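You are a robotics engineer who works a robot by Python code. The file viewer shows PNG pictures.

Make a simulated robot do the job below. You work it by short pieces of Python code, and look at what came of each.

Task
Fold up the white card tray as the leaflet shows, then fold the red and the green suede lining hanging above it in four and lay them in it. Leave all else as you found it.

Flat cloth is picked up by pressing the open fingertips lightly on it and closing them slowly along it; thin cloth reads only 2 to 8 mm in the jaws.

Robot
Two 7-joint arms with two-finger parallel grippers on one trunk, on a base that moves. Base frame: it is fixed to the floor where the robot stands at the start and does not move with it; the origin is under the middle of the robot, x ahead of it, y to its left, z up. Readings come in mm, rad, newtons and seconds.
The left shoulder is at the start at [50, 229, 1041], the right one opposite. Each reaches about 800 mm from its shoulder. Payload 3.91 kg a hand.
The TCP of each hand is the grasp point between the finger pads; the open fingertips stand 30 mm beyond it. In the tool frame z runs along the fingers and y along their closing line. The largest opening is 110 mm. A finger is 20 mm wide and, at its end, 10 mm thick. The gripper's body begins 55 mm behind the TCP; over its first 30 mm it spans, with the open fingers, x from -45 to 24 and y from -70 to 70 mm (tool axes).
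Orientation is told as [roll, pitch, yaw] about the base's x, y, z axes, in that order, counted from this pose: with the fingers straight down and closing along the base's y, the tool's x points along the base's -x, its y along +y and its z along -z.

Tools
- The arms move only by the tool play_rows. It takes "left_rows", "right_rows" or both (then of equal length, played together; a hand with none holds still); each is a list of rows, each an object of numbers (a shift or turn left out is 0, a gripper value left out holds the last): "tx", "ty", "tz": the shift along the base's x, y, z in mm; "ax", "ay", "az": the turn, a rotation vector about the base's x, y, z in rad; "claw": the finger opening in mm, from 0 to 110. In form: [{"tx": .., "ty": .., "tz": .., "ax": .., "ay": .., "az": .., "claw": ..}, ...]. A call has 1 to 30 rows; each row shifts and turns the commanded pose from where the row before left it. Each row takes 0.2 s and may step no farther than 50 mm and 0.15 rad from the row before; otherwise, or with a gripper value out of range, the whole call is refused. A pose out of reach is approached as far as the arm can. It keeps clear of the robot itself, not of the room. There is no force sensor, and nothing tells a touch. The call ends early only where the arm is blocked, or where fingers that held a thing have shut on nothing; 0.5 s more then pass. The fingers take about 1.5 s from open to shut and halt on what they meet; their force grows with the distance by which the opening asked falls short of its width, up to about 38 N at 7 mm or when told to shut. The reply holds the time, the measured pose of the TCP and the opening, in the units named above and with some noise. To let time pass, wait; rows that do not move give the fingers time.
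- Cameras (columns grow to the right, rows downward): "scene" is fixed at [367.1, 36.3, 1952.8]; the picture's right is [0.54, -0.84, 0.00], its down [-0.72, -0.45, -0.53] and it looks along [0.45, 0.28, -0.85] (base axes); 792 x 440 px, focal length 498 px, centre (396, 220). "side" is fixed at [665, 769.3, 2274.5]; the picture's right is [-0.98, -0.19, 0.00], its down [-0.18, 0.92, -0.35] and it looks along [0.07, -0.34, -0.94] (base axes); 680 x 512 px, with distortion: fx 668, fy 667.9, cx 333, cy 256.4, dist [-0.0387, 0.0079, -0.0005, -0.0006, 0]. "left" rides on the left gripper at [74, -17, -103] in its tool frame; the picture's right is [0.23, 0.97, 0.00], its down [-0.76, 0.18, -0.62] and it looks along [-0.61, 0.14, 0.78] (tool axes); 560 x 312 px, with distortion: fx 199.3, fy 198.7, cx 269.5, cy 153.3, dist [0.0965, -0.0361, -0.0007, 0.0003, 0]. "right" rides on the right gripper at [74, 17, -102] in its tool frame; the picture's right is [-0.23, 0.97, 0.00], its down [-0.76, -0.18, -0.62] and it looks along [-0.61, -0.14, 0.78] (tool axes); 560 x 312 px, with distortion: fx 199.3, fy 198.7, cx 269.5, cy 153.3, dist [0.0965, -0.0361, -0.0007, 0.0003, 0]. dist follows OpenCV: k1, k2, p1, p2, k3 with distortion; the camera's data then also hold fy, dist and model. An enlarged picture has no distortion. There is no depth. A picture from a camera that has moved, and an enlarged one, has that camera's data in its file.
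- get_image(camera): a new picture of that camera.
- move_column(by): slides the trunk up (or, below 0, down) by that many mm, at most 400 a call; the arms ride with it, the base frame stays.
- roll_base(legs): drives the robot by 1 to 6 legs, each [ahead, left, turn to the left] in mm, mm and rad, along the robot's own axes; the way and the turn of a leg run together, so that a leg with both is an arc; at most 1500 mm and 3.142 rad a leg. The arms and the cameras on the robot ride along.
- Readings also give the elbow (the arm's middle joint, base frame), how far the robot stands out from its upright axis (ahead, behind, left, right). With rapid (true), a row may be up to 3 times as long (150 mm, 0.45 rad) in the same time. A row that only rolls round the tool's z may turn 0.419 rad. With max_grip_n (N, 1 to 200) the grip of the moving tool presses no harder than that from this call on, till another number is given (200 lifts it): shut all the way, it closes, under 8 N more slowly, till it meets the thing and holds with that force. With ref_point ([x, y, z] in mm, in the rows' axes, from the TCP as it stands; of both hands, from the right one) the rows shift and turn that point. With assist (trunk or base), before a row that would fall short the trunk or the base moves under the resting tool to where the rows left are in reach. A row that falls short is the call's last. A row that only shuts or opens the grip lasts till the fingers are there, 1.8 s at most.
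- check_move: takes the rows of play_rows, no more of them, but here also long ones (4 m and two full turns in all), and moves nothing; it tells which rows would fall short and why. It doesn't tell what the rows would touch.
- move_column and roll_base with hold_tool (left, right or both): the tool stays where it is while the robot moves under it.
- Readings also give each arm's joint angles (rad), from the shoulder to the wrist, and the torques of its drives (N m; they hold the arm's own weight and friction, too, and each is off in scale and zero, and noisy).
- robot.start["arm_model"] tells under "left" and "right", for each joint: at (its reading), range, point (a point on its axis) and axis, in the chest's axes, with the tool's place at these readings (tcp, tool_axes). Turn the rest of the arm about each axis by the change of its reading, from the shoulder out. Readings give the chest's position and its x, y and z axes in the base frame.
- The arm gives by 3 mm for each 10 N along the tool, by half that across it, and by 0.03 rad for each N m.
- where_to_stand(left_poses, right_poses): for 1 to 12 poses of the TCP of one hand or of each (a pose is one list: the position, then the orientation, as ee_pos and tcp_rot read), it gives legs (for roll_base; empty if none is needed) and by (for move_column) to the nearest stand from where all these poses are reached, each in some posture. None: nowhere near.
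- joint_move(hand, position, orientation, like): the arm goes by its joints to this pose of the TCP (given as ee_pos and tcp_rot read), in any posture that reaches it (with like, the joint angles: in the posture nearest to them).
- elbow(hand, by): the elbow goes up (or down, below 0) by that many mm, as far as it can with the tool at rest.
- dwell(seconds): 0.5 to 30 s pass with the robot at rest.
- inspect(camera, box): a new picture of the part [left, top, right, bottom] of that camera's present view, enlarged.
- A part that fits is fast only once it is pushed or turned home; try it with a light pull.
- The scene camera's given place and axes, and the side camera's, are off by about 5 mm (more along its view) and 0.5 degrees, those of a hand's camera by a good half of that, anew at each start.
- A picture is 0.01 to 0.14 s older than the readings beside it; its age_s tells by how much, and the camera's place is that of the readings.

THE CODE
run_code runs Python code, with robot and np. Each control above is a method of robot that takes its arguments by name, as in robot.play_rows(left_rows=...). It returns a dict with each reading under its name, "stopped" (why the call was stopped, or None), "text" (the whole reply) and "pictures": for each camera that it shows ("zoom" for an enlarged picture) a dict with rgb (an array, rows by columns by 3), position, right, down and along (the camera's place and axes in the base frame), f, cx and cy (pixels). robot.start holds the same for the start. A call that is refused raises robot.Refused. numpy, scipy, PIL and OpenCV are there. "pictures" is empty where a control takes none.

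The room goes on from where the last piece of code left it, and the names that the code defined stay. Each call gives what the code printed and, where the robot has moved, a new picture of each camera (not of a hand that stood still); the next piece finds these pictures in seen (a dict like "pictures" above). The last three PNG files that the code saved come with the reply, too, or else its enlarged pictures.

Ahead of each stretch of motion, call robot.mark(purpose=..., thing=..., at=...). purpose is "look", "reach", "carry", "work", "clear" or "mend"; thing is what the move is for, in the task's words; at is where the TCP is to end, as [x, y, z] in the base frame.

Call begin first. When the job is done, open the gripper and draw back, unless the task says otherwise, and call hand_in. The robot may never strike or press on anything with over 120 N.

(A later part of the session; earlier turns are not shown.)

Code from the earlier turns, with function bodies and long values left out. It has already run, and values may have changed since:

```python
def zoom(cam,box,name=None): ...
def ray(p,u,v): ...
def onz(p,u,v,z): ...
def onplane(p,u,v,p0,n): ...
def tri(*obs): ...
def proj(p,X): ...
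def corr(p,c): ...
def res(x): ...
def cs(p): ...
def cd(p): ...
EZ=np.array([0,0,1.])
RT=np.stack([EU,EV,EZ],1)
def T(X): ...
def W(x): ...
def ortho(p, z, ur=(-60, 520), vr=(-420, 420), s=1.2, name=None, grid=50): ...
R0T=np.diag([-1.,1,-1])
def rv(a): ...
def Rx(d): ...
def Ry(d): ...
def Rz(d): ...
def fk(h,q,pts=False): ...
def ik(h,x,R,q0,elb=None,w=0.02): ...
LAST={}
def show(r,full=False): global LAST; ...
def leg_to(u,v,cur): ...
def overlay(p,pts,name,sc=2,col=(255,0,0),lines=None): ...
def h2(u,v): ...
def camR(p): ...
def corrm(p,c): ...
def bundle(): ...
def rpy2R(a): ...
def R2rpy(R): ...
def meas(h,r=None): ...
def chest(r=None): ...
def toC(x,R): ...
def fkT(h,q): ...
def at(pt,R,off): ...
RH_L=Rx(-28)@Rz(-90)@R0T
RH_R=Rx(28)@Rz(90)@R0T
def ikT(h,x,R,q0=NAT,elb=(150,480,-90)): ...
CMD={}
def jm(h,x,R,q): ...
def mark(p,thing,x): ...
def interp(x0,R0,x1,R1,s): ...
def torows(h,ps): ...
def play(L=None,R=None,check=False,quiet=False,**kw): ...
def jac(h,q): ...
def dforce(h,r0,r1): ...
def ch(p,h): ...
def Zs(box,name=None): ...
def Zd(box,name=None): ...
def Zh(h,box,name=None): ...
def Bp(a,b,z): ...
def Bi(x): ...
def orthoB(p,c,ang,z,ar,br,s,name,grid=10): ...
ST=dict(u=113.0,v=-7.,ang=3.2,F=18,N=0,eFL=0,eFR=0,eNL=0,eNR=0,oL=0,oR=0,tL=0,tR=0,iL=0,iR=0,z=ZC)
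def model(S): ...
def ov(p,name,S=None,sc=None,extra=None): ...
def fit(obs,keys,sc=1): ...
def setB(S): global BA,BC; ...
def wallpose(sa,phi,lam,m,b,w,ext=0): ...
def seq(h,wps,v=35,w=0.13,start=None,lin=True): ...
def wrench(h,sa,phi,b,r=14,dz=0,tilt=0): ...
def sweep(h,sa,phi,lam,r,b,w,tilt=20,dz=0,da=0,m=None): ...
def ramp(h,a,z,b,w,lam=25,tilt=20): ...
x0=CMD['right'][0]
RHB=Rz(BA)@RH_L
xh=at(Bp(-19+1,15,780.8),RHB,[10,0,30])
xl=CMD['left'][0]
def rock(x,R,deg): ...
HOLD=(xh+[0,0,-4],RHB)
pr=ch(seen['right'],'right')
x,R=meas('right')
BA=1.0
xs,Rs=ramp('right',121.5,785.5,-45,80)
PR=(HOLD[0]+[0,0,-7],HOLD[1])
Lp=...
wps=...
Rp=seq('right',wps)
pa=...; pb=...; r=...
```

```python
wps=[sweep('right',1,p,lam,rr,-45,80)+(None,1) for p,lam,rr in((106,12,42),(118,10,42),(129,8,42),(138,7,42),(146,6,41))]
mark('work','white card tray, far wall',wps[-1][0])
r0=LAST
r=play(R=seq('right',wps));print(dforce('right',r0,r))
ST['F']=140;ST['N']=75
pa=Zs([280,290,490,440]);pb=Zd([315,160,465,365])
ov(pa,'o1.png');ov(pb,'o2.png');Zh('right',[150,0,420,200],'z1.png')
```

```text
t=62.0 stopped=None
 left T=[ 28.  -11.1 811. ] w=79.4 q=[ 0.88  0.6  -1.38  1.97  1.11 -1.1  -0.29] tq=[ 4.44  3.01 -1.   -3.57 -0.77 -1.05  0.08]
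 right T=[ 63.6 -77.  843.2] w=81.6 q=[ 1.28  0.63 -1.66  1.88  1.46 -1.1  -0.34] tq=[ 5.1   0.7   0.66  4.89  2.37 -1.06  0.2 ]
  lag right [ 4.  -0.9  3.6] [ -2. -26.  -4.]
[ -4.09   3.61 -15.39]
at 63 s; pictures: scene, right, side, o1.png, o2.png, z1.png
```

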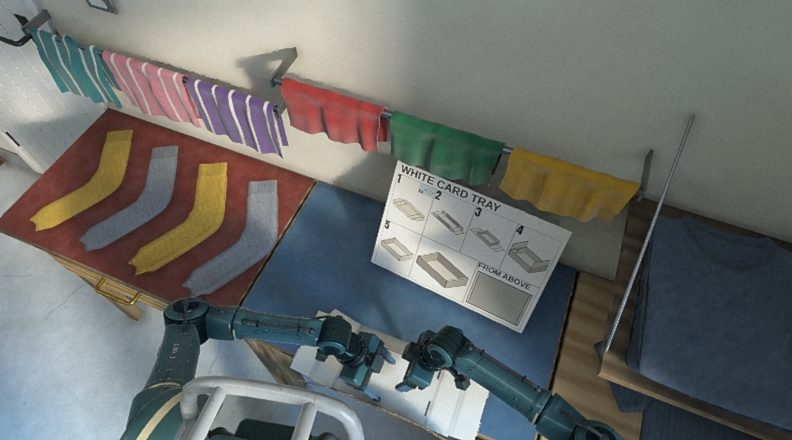

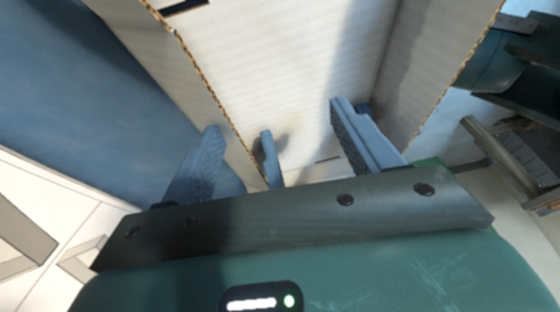

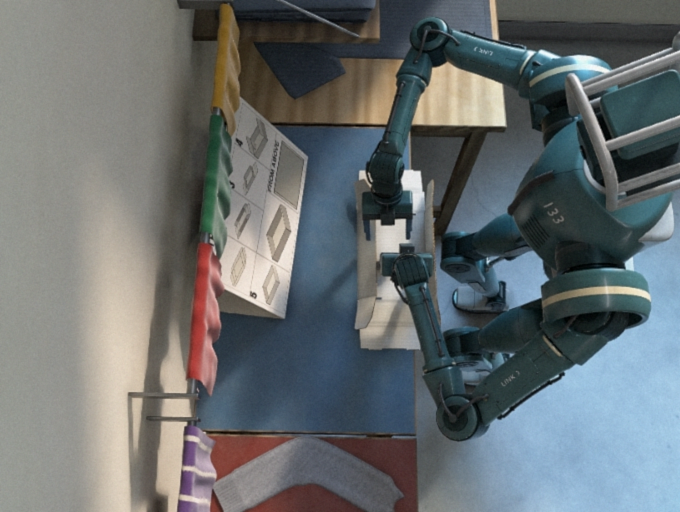

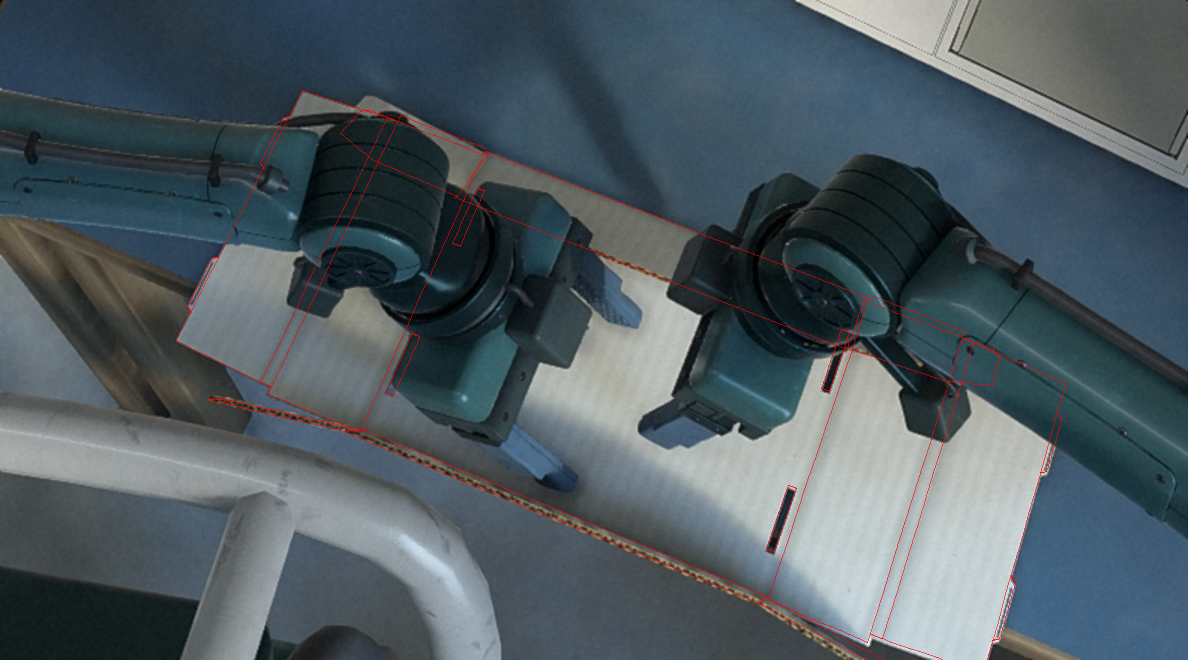

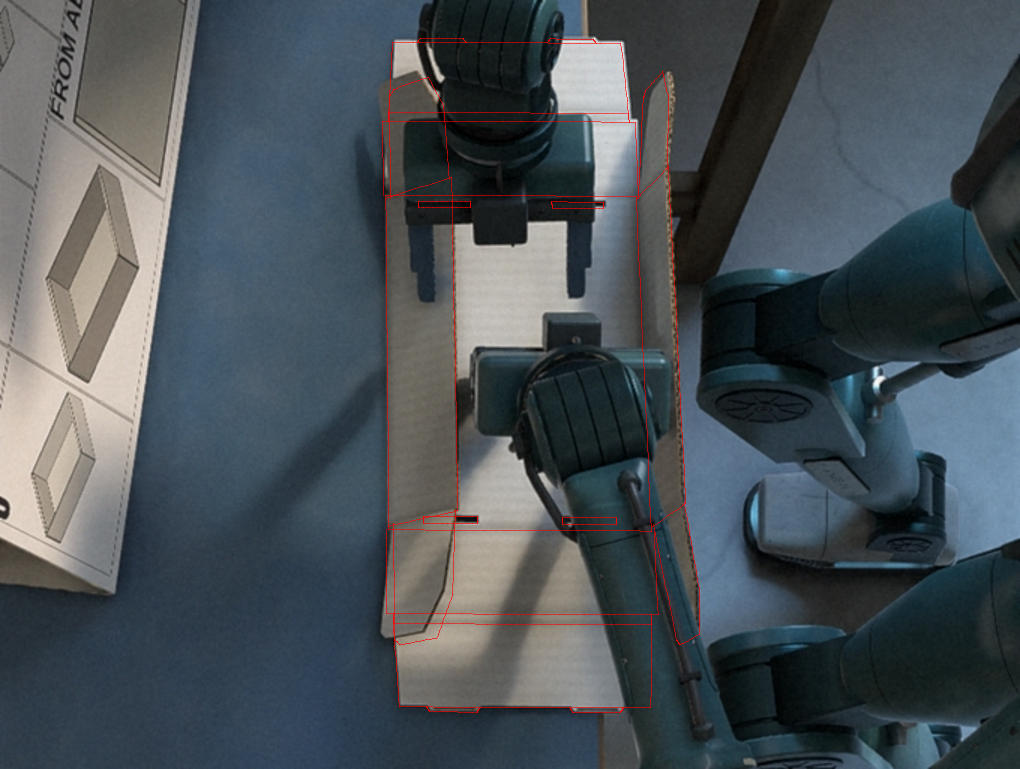

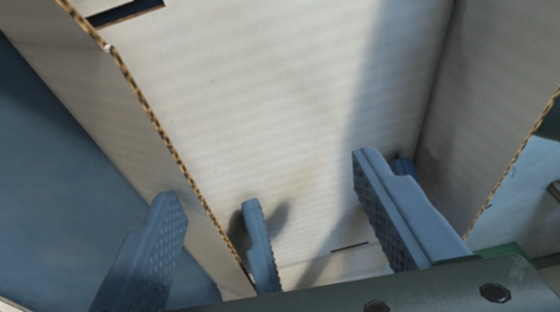

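```python
r=robot.dwell(seconds=8);show(r)
wps=[sweep('right',1,p,lam,rr,-45,80)+(None,1) for p,lam,rr in((132,6,41),(118,7,42),(104,8,43),(92,8,44),(82,8,46),(73,8,48),(64,8,50))]
mark('clear','white card tray, far wall',wps[-1][0])
r=play(L=seq('left',[(None,None,None,4),(HOLD[0]+[0,0,-3],Ry(0.7)@HOLD[1],None,2)]),R=seq('right',wps))
ST['F']=77
pa=Zs([280,290,490,440]);pb=Zd([315,160,465,365])
ov(pa,'o1.png');ov(pb,'o2.png')
```

```text
t=71.0 stopped=None
 left T=[ 28.  -11.2 811. ] w=79.4 q=[ 0.88  0.6  -1.38  1.97  1.11 -1.1  -0.29] tq=[ 4.57  2.89 -0.92 -3.69 -0.77 -1.04  0.08]
 right T=[ 62.4 -76.9 841.6] w=81.4 q=[ 1.28  0.63 -1.66  1.88  1.46 -1.1  -0.34] tq=[ 5.94  0.57  2.78  4.52  2.13 -0.88  0.14]
t=72.9 stopped=None
 left T=[ 28.  -11.5 811.2] w=79.4 q=[ 0.88  0.6  -1.38  1.97  1.11 -1.1  -0.28] tq=[ 6.62  2.65  1.13 -1.31 -0.13 -0.79  0.05]
 right T=[117.4 -76.3 859.9] w=80.4 q=[ 1.33  0.55 -1.61  1.63  1.65 -1.18 -0.53] tq=[10.56  0.74  7.68  0.47  0.3   0.18  0.03]
  lag left [-0.5 -0.6  6.2] [ -7. -10.  -5.]
  lag right [-0.7 -1.3 -1. ] [-4. -0. -4.]
at 73 s; pictures: scene, right, side, o1.png, o2.png
```

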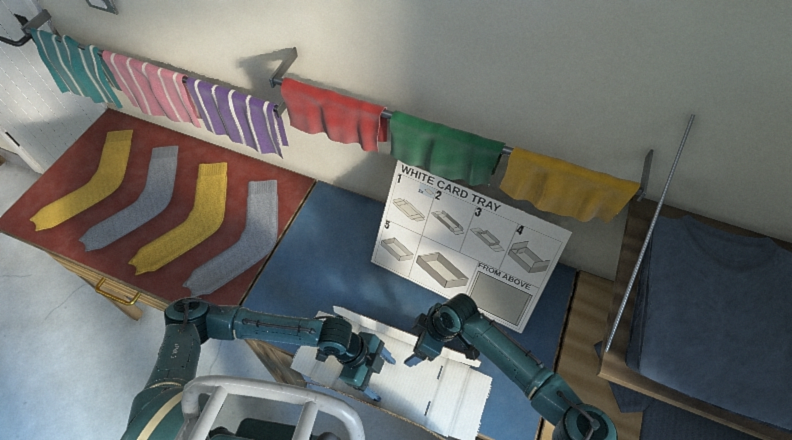

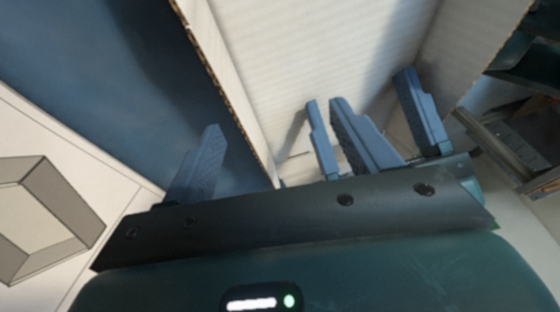

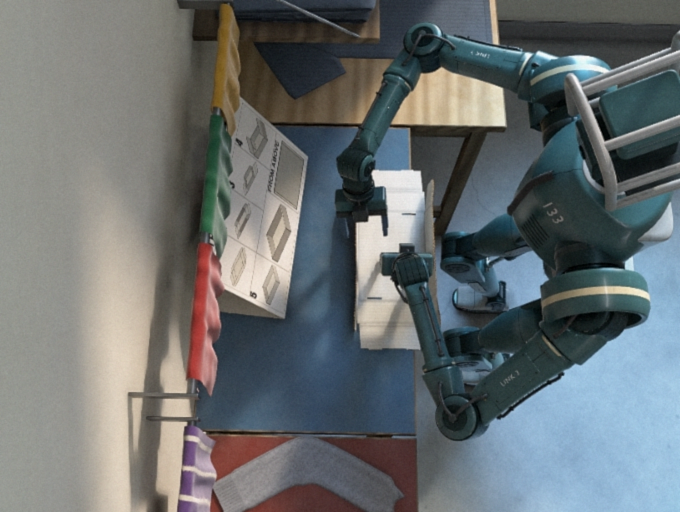

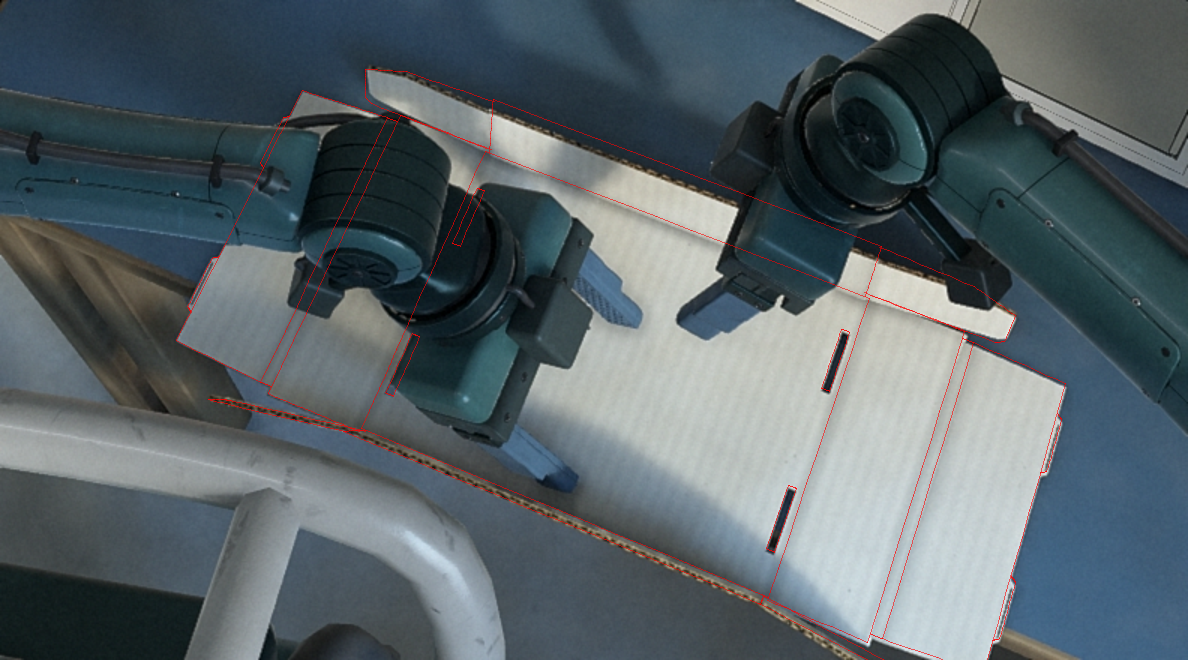

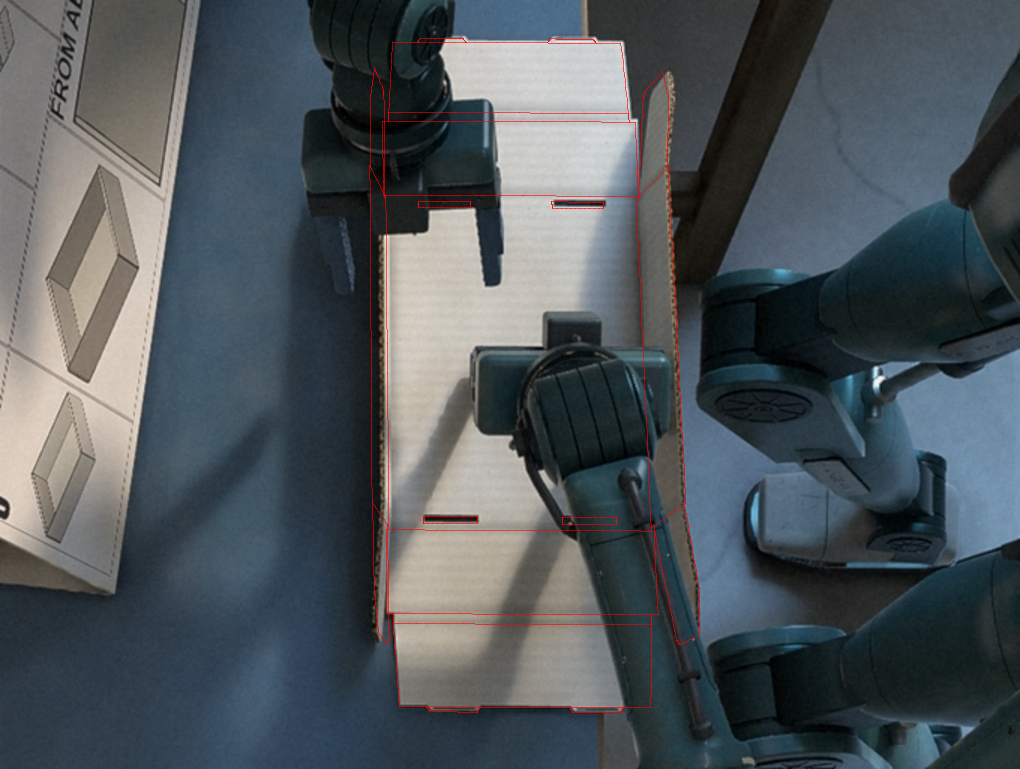

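```python
fit([(pb,1.5,'wLF',381,511),(pa,1.5,'wLF',490,107),(pa,1.5,'wRF',877,254),(pb,1.5,'eLF3',375,634),(pa,1.5,'eLF3',367,68),(pa,1.5,'eRF3',1016,316),(pb,1.5,'wLN',685,506),(pb,1.5,'eRN3',668,73),(pa,1.5,'eLN3',209,399),(pa,1.5,'wLN',352,431)],['F','N','eFL','eFR','eNL','eNR'])
def earR(h,tilt=15):
    sg=1 if h=='left' else -1
    return Rz(BA)@Rx(-sg*tilt)@Rz(-90*sg)@R0T
def earpose(h,sa,g,phi,l=46,back=0,z=793.,dz=0):
    sb=1 if h=='left' else -1
    g_=np.radians(g);f=np.radians(phi)
    H=np.array([81.3+16*np.cos(f),109.7]);e2=np.array([-np.sin(g_),np.cos(g_)]);d=np.array([-np.cos(g_),-np.sin(g_)])
    supp=10*abs(d[1])+(11 if d[0]<0 else 5)*abs(d[0])
    c=H+l*e2-(1.3+supp+back)*d
    ap=c[0]+5;ao=max(ap+13,81.3+53*np.cos(f)+6)
    R=earR(h)
    return at(Bp(sa*(ap+ao)/2,sb*c[1],z+dz),R,[0,0,30]),R,ao-ap
def pinch(h,sa,G,s=35,ao=83.5,z=793.,dz=0):
    sb=1 if h=='left' else -1;R=earR(h)
    return at(Bp(sa*(ao-G/2),sb*(109.7-s),z+dz),R,[0,0,30]),R,G
def earwps(h,sa,phi):
    return [earpose(h,sa,g,phi)+(1,) for g in (8,25,42,58,74,90,106,122)]
for w_ in earwps('right',1,83): print(Bi(w_[0]+w_[1]@[0,0,30]).round(1),round(w_[2],1))
x0,R0_=CMD['right']
s0=earpose('right',1,0,83,back=14)
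wps=[(x0+[10,-15,16],None,62,1),(s0[0]+[0,14,50],s0[1],s0[2],4),s0+(2,)]+earwps('right',1,83)+[pinch('right',1,42,ao=88)+(1,),pinch('right',1,28,ao=85)+(1,),(None,None,None,1)]
Rp=seq('right',wps)
r=play(R=Rp,check=True)
if 'every row' in r['text']:
    mark('work','white card tray, far right ear',wps[-2][0])
    r=play(R=Rp)
    ST['eFR']=149;ST['F']=88
    pa=Zs([280,290,490,440]);pb=Zd([315,160,465,365])
    ov(pa,'o1.png');ov(pb,'o2.png')
```

```text
{'F': 82.6, 'N': 76.3, 'eFL': -3.7, 'eFR': -2.5, 'eNL': -9.5, 'eNR': -8.6} rms 1.94
[ 101.8 -157.1  793. ] 13.0
[  89.4 -157.9  793. ] 13.0
[  81.6 -154.7  793. ] 24.3
[  75.6 -147.3  793. ] 36.2
[  70.8 -135.8  793. ] 45.9
[  68. -121.  793.] 51.5
[  67.2 -108.8  793. ] 53.1
[ 68.2 -95.9 793. ] 51.1
every row is in reach
t=76.8 stopped=None
 left T=[ 27.9 -11.4 811.1] w=79.4 q=[ 0.88  0.6  -1.38  1.97  1.11 -1.1  -0.28] tq=[ 6.75  2.5   0.9  -1.31 -0.28 -0.91  0.1 ]
 right T=[ 118.8 -110.7  821. ] w=28.6 q=[ 1.29  0.62 -1.67  1.71  1.42 -1.12 -0.49] tq=[10.44  2.66  8.06  1.28  0.29  0.28  0.03]
  lag right [-0.9  0.  -1. ] [-2. -0. -2.]
at 77 s; pictures: scene, right, side, o1.png, o2.png
```

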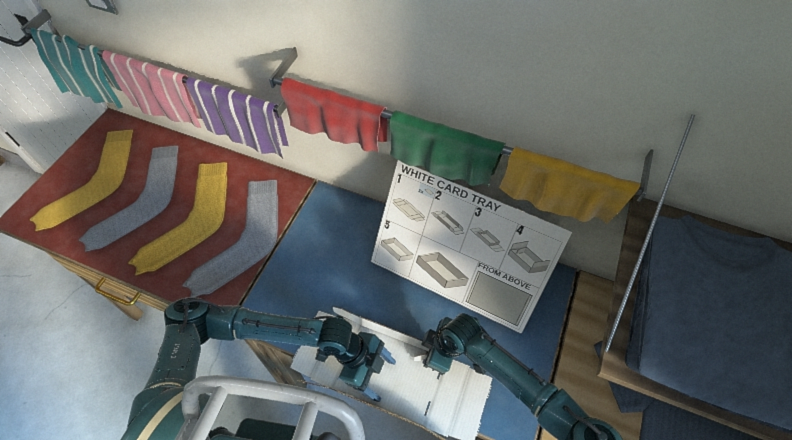

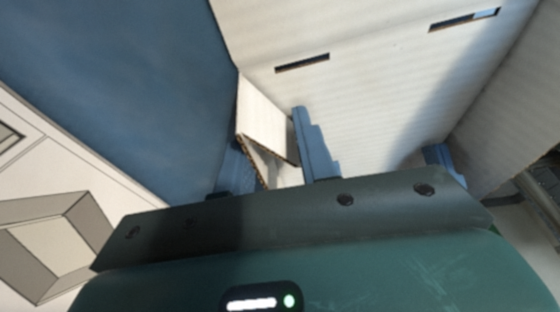

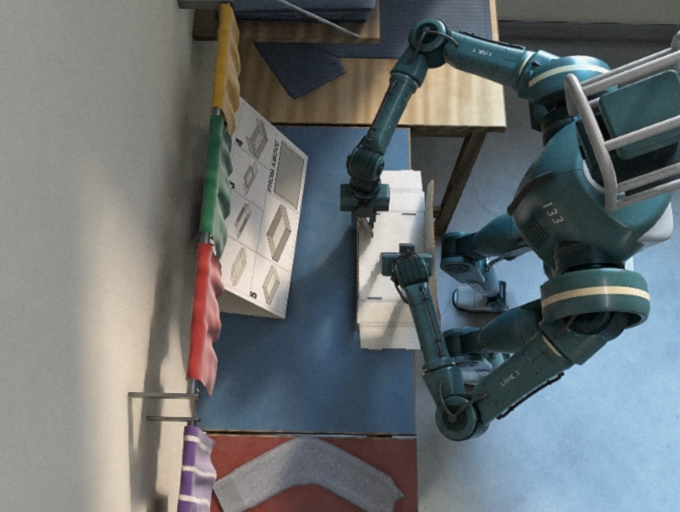

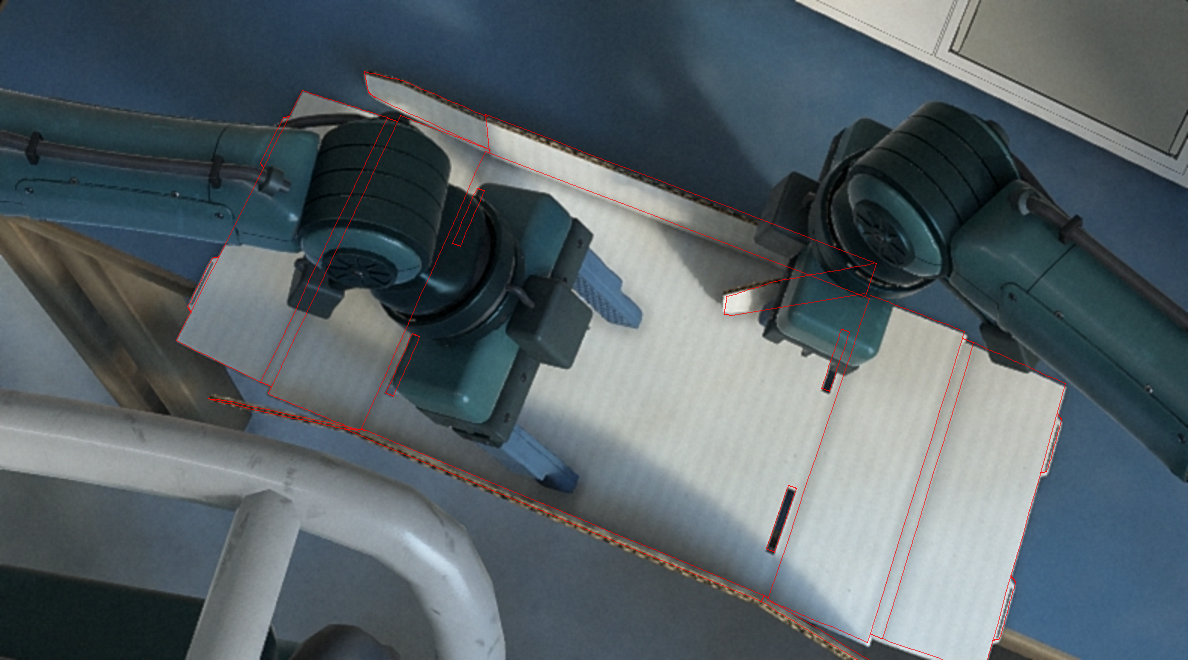

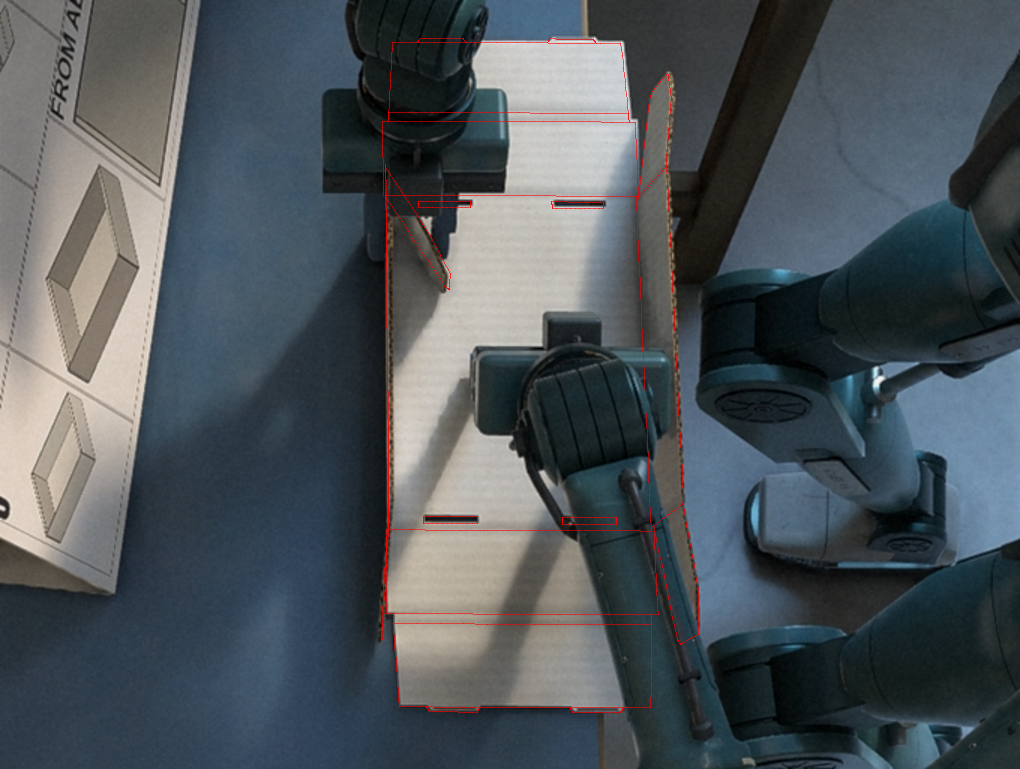

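```python
p=pinch('right',1,23,ao=85)
r=play(R=seq('right',[p+(1,)]),quiet=True);r=robot.dwell(seconds=6)
rel=[pinch('right',1,40,ao=88)+(1,),earpose('right',1,118,83)+(1,),earpose('right',1,100,83,dz=4)+(1,),earpose('right',1,84,83,dz=16)+(1,)]
e=earpose('right',1,76,83,dz=50)
s0=earpose('right',-1,-9,76,back=14)
wps=rel+[e+(1,),(s0[0]+[12,0,50],s0[1],s0[2],5),s0+(2,)]
print(Bi(s0[0]+s0[1]@[0,0,30]),s0[2])
Rp=seq('right',wps)
nxt=[earpose('right',-1,-2,76)+(1,)]+earwps('right',-1,78)+[pinch('right',-1,42,ao=90)+(1,),pinch('right',-1,23,ao=84)+(2,)]
r=play(R=seq('right',wps+nxt),check=True)
if 'every row' in r['text']:
    mark('work','white card tray, near right ear',nxt[-1][0])
    r=play(R=seq('right',wps+nxt))
    ST.update(eFR=88,F=83,N=89,eNR=155)
    pa=Zs([280,290,490,440]);pb=Zd([315,160,465,365])
    ov(pa,'o1.png');ov(pb,'o2.png')
```

```text
lag right [ 0.1 -0.3 -1. ] [-4.  2. -3.]
[-131.25 -150.8   793.  ] 12.999999999999986
every row is in reach
t=88.6 stopped=None
 left T=[ 28.  -11.5 811.1] w=79.4 q=[ 0.88  0.6  -1.38  1.97  1.11 -1.1  -0.28] tq=[ 6.66  2.58  0.86 -1.3  -0.21 -0.96  0.04]
 right T=[ -23.8 -113.8  820.5] w=22.8 q=[ 1.2   0.77 -1.74  2.23  1.1  -1.15 -0.06] tq=[7.76 2.92 5.67 3.33 0.08 0.04 0.04]
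  lag right [-0.1 -0.6 -1.5] [-4. -2. -3.]
at 89 s; pictures: scene, right, side, o1.png, o2.png
```

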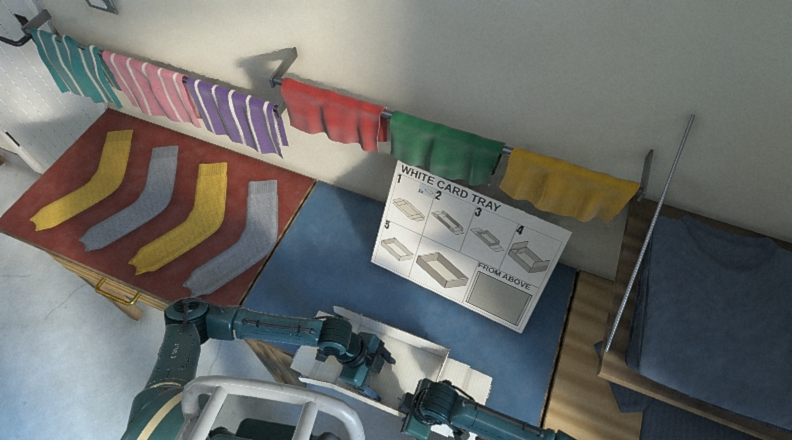

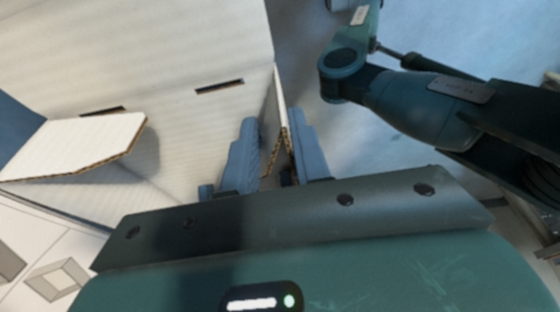

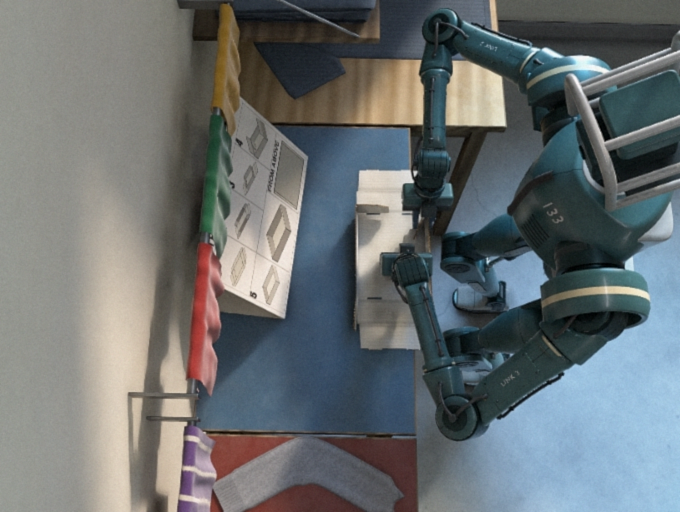

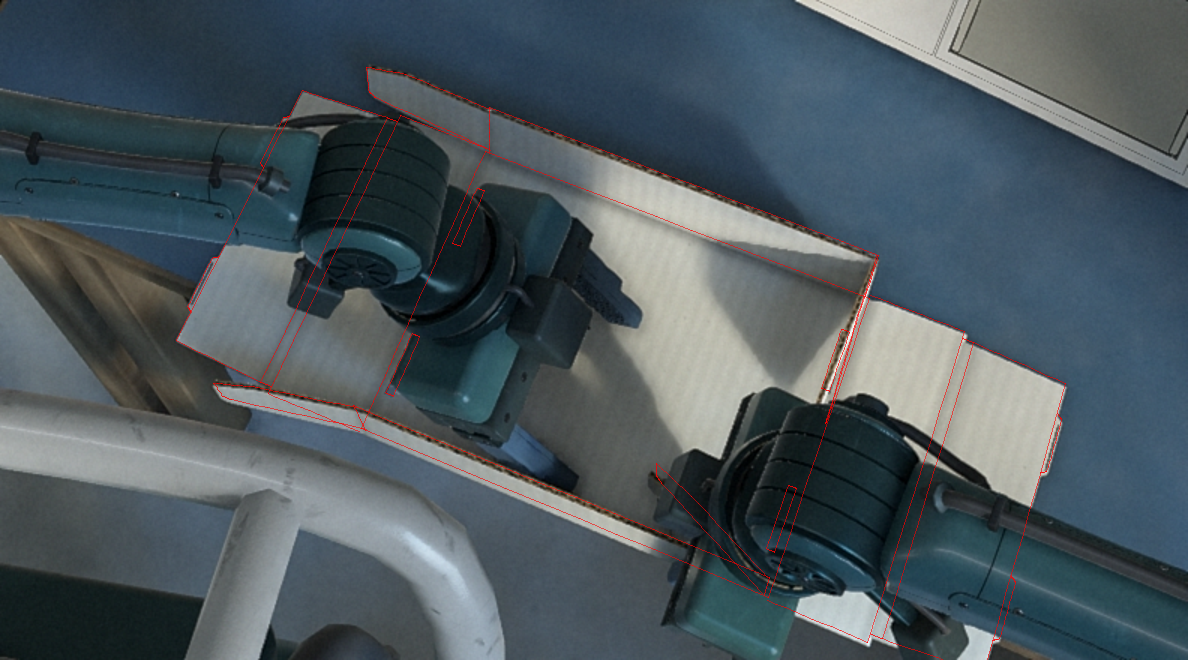

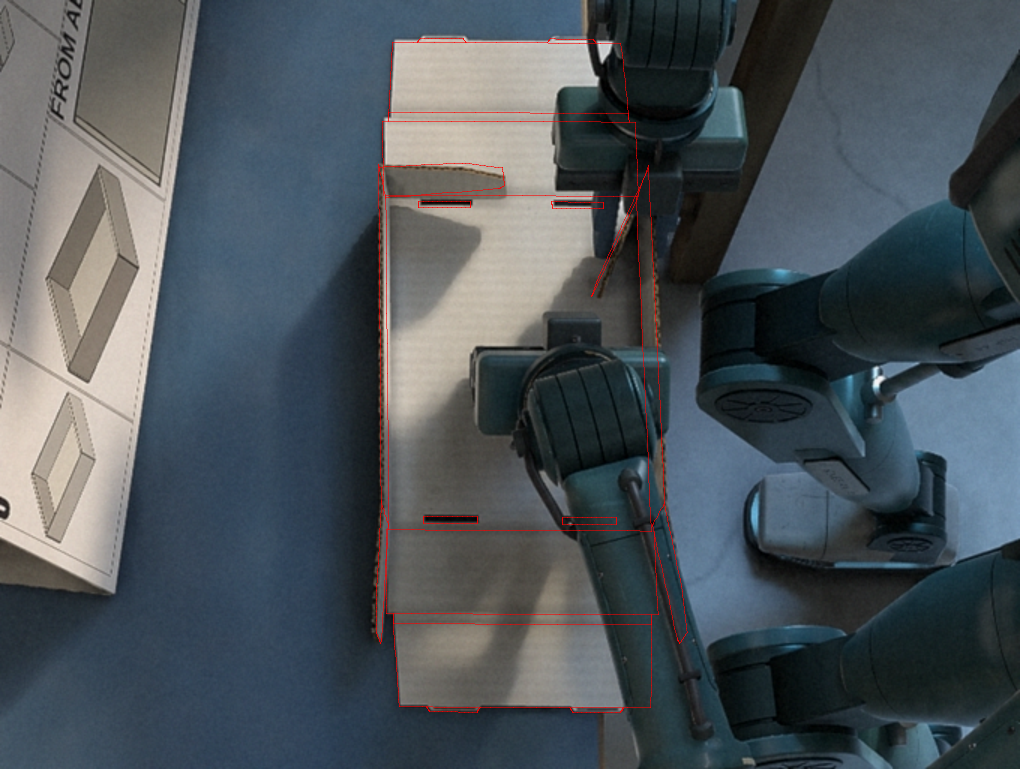

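```python
r=robot.dwell(seconds=5)
RHR=Rz(BA)@RH_R
xhR=at(Bp(-84+50,-40,781.0),RHR,[9,0,30])
wps=[pinch('right',-1,w,ao=84)+(1,) for w in (34,47,60,73,86,100)]
wps+=[(xhR+[0,-6,9],RHR,100,2),(xhR+[0,0,-6],None,None,2)]
Rp=seq('right',wps)
xl,Rl=CMD['left']
s0=earpose('left',1,-4,83,back=14)
Lp=seq('left',[(None,None,None,len(Rp)),(xl+[3,8,35],None,None,1),(xl+[25,30,70],None,62,1),(s0[0]+[0,-6,52],s0[1],s0[2],5)])
r=play(Lp,Rp,check=True)
if 'every row' in r['text']:
    mark('reach','white card tray',xhR)
    r=play(Lp,Rp)
    ST.update(eFR=89,F=83,N=89,eNR=90)
    pa=Zs([280,290,490,440]);pb=Zd([315,160,465,365])
    ov(pa,'o1.png');ov(pb,'o2.png');pl=ch(robot.get_image(camera='left')['pictures']['left'],'left');ov(pl,'o3.png')
```

```text
every row is in reach
t=98.0 stopped=None
 left T=[169.2 128.5 872.4] w=12.5 q=[ 1.15  0.7  -1.28  1.6   1.43 -1.39 -0.72] tq=[14.24  0.95  5.9   0.87  0.24  0.12 -0.16]
 right T=[ 15.8 -78.1 812.4] w=100.1 q=[ 1.13  0.76 -1.69  2.08  1.16 -0.88 -0.23] tq=[ 5.04  2.14  1.35 -0.59  0.25 -0.26  0.2 ]
  lag left [-0.1  0.4 -1.6] [-2. -2. -1.]
  lag right [ 1.7 -1.9  6.7] [  4. -29.  -9.]
at 98 s; pictures: scene, right, left, side, o1.png, o2.png, o3.png
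```

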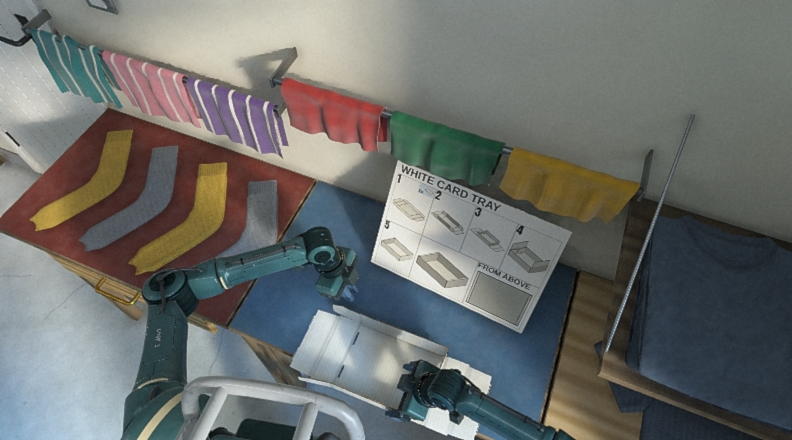

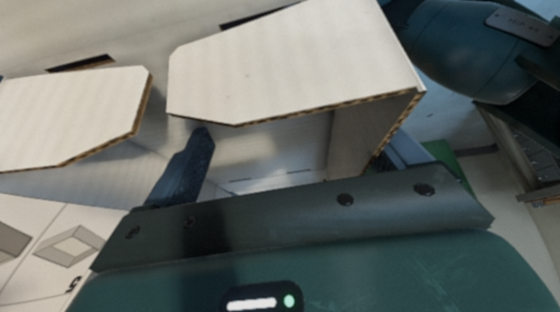

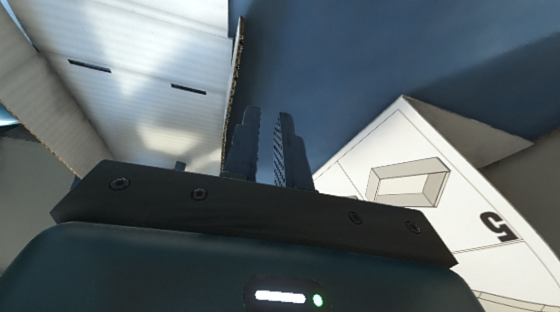

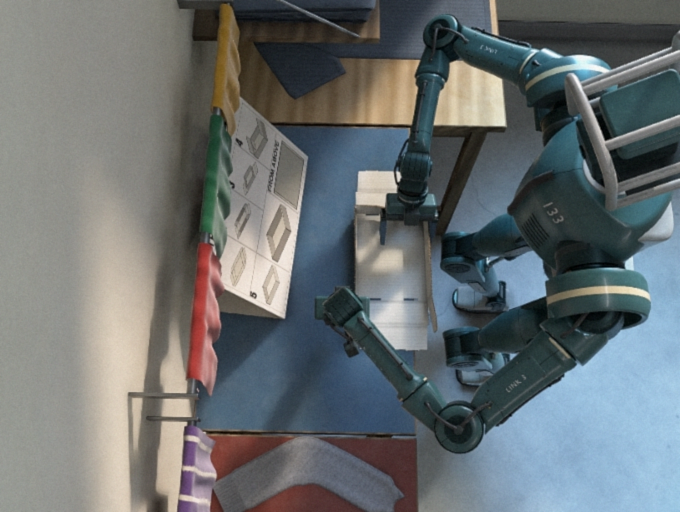

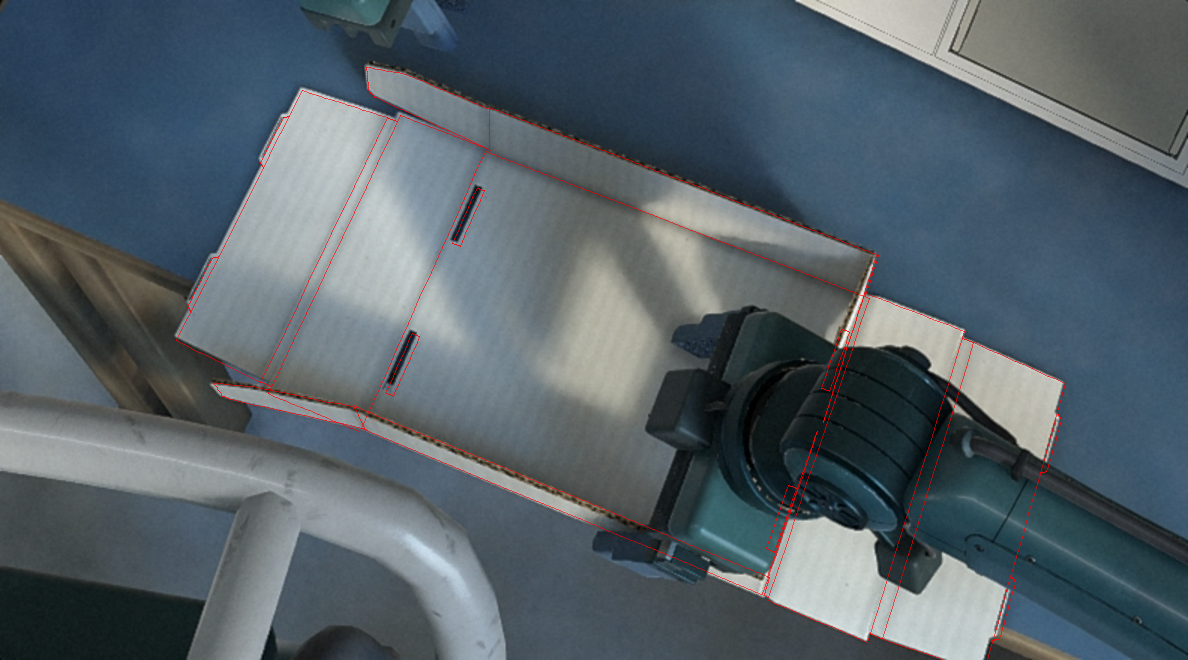

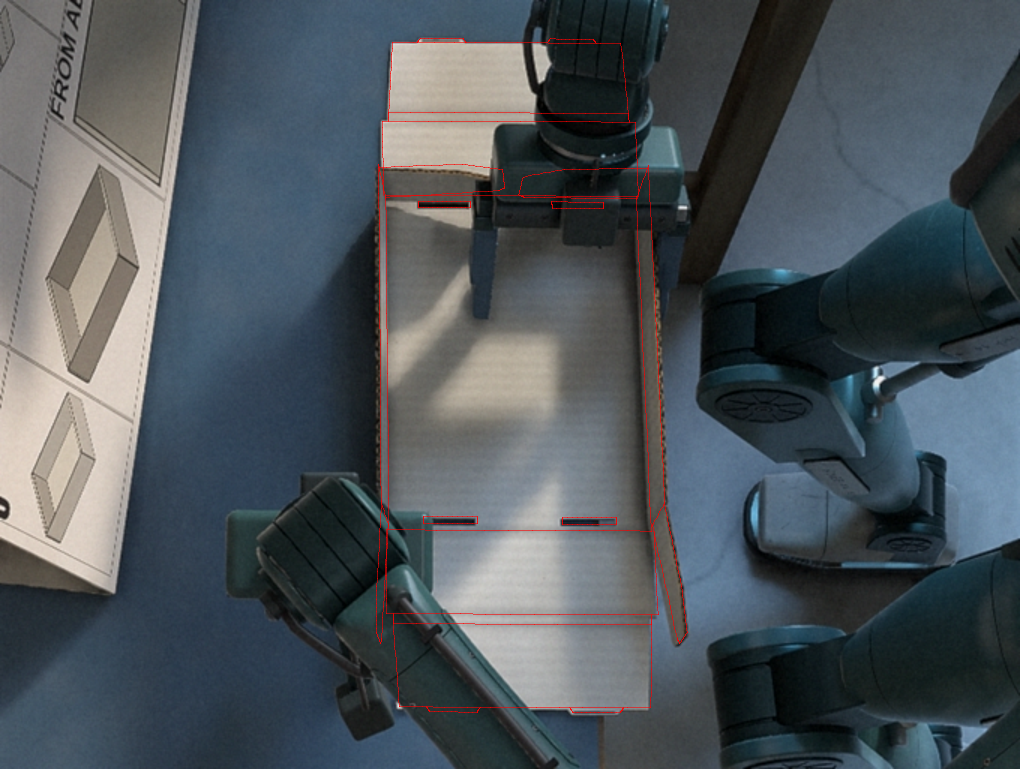

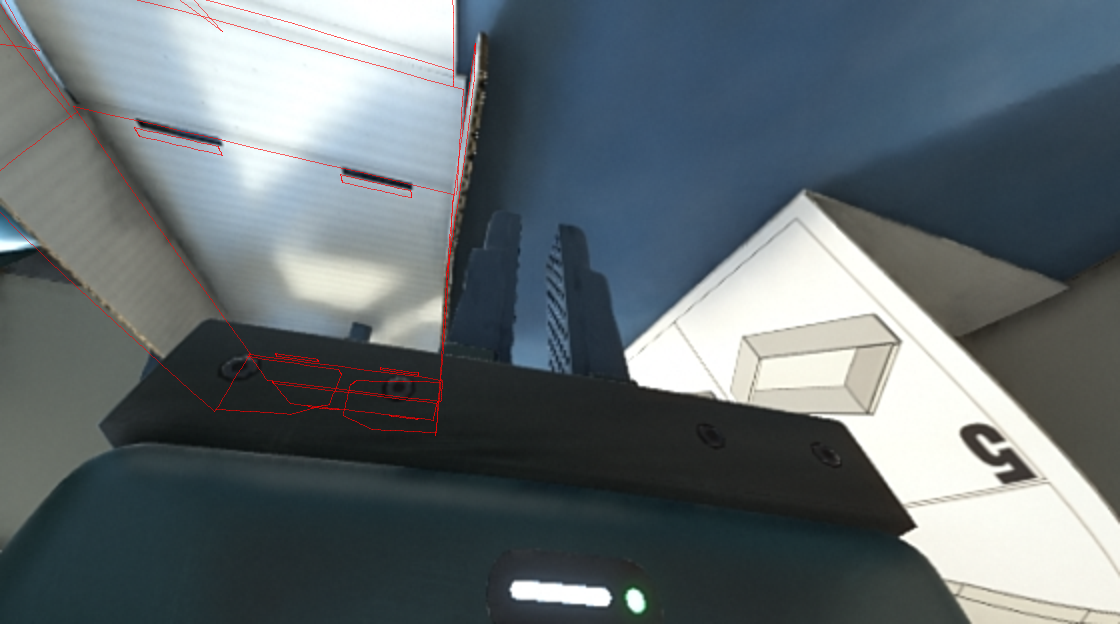

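```python
fit([(pa,1.5,'sLF',467,213),(pa,1.5,'sLN',401,360),(pa,1.5,'iLF',301,87),(pa,1.5,'iLN',175,336),(pa,1.5,'iRF',1063,380),(pb,1.5,'sLN',587,521),(pb,1.5,'iRF',390,42),(pb,1.5,'iLN',649,709)],['u','v','ang'])
fit([(pb,1.5,'wLN',668,508),(pa,1.5,'wLN',357,409),(pa,1.5,'wLF',488,103),(pa,1.5,'wRF',875,252),(pa,1.5,'eLF3',366,64),(pa,1.5,'eLN3',212,384)],['F','N','eFL','eNL'])
SF=dict(ST)
pz=Zh('left',[30,0,250,124],'z1.png')
fit([(pl,2,'sLN',179,133),(pl,2,'sLF',377,180),(pl,2,'oLF',466,76)],['u','v','ang','z']);SL_=dict(ST);ov(pz,'o1.png');ST.update(SF)
CMD['left']=meas('left')
```

```text
{'u': 51.0, 'v': -28.9, 'ang': 1.0} rms 0.66
{'F': 83.2, 'N': 85.9, 'eFL': -3.7, 'eNL': -9.9} rms 1.55
{'u': 50.9, 'v': -26.2, 'ang': 1.4, 'z': 781.6} rms 0.47
at 98 s; pictures: z1.png, o1.png
```

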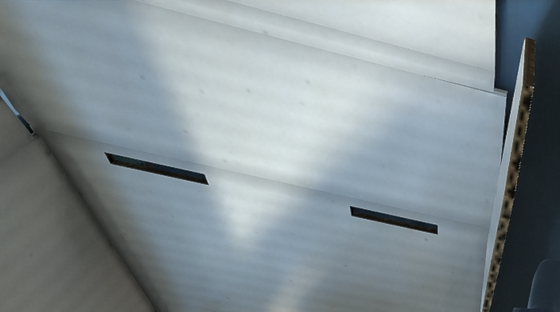

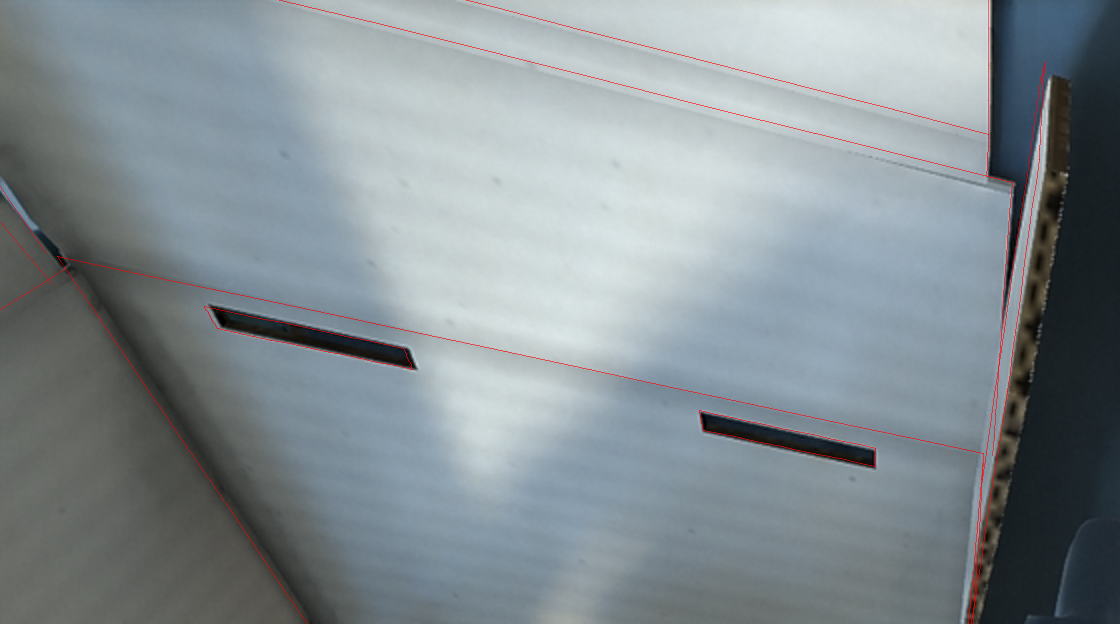

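```python
BC=np.array([50.5,-26.5,0]);BA=1.2
s0=earpose('left',1,-4,83,back=11)
w1=[s0+(2,)]+earwps('left',1,83)+[pinch('left',1,42,ao=88)+(1,),pinch('left',1,23,ao=85)+(2,)]
rel=[pinch('left',1,40,ao=88)+(1,),earpose('left',1,118,83)+(1,),earpose('left',1,100,83,dz=4)+(1,),earpose('left',1,84,83,dz=16)+(1,),earpose('left',1,76,83,dz=50)+(1,)]
s1=earpose('left',-1,-10,86,back=12)
w2=rel+[(s1[0]+[10,0,50],s1[1],s1[2],5),s1+(2,),earpose('left',-1,-4,86)+(1,)]+earwps('left',-1,86)+[pinch('left',-1,42,ao=87)+(1,),pinch('left',-1,23,ao=84)+(2,)]
r=play(L=seq('left',w1+w2),check=True)
if 'every row' in r['text']:
    mark('work','white card tray, far left ear',w1[-1][0])
    r=play(L=seq('left',w1))
    ST.update(eFL=156,F=88);pb=Zd([315,160,465,365]);ov(pb,'o1.png')
    if abs(r['left_gripper_width']-23)<3:
        r=robot.dwell(seconds=6)
        mark('work','white card tray, near left ear',w2[-1][0])
        r=play(L=seq('left',w2))
        ST.update(eFL=89,F=83,eNL=156,N=89)
        pa=Zs([280,290,490,440]);pb=Zd([315,160,465,365])
        ov(pa,'o2.png');ov(pb,'o3.png')
```

```text
every row is in reach
t=101.2 stopped=None
 left T=[122.4  56.1 821.7] w=22.8 q=[ 1.06  0.58 -1.36  1.69  1.26 -1.32 -0.49] tq=[14.38  0.78  6.06  1.52  0.18  0.18 -0.15]
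 right T=[ 15.8 -77.9 812.4] w=100.1 q=[ 1.13  0.76 -1.69  2.08  1.16 -0.89 -0.23] tq=[ 4.89  1.68  1.22 -1.02  0.35 -0.29  0.16]
  lag left [ 0.1 -1.4 -0.3] [9. 5. 2.]
t=112.4 stopped=None
 left T=[-23.   54.1 820.9] w=23.3 q=[ 0.93  0.74 -1.46  2.22  1.04 -1.34 -0.11] tq=[ 9.57  1.5   4.33  2.81  0.17  0.05 -0.1 ]
 right T=[ 16.2 -77.7 812.4] w=100.3 q=[ 1.13  0.76 -1.69  2.08  1.16 -0.88 -0.23] tq=[ 4.56  2.24  1.01 -0.94  0.39 -0.51  0.22]
  lag left [ 0.7 -0.3 -1.1] [4. 5. 1.]
at 112 s; pictures: scene, left, side, o1.png, o2.png, o3.png
```

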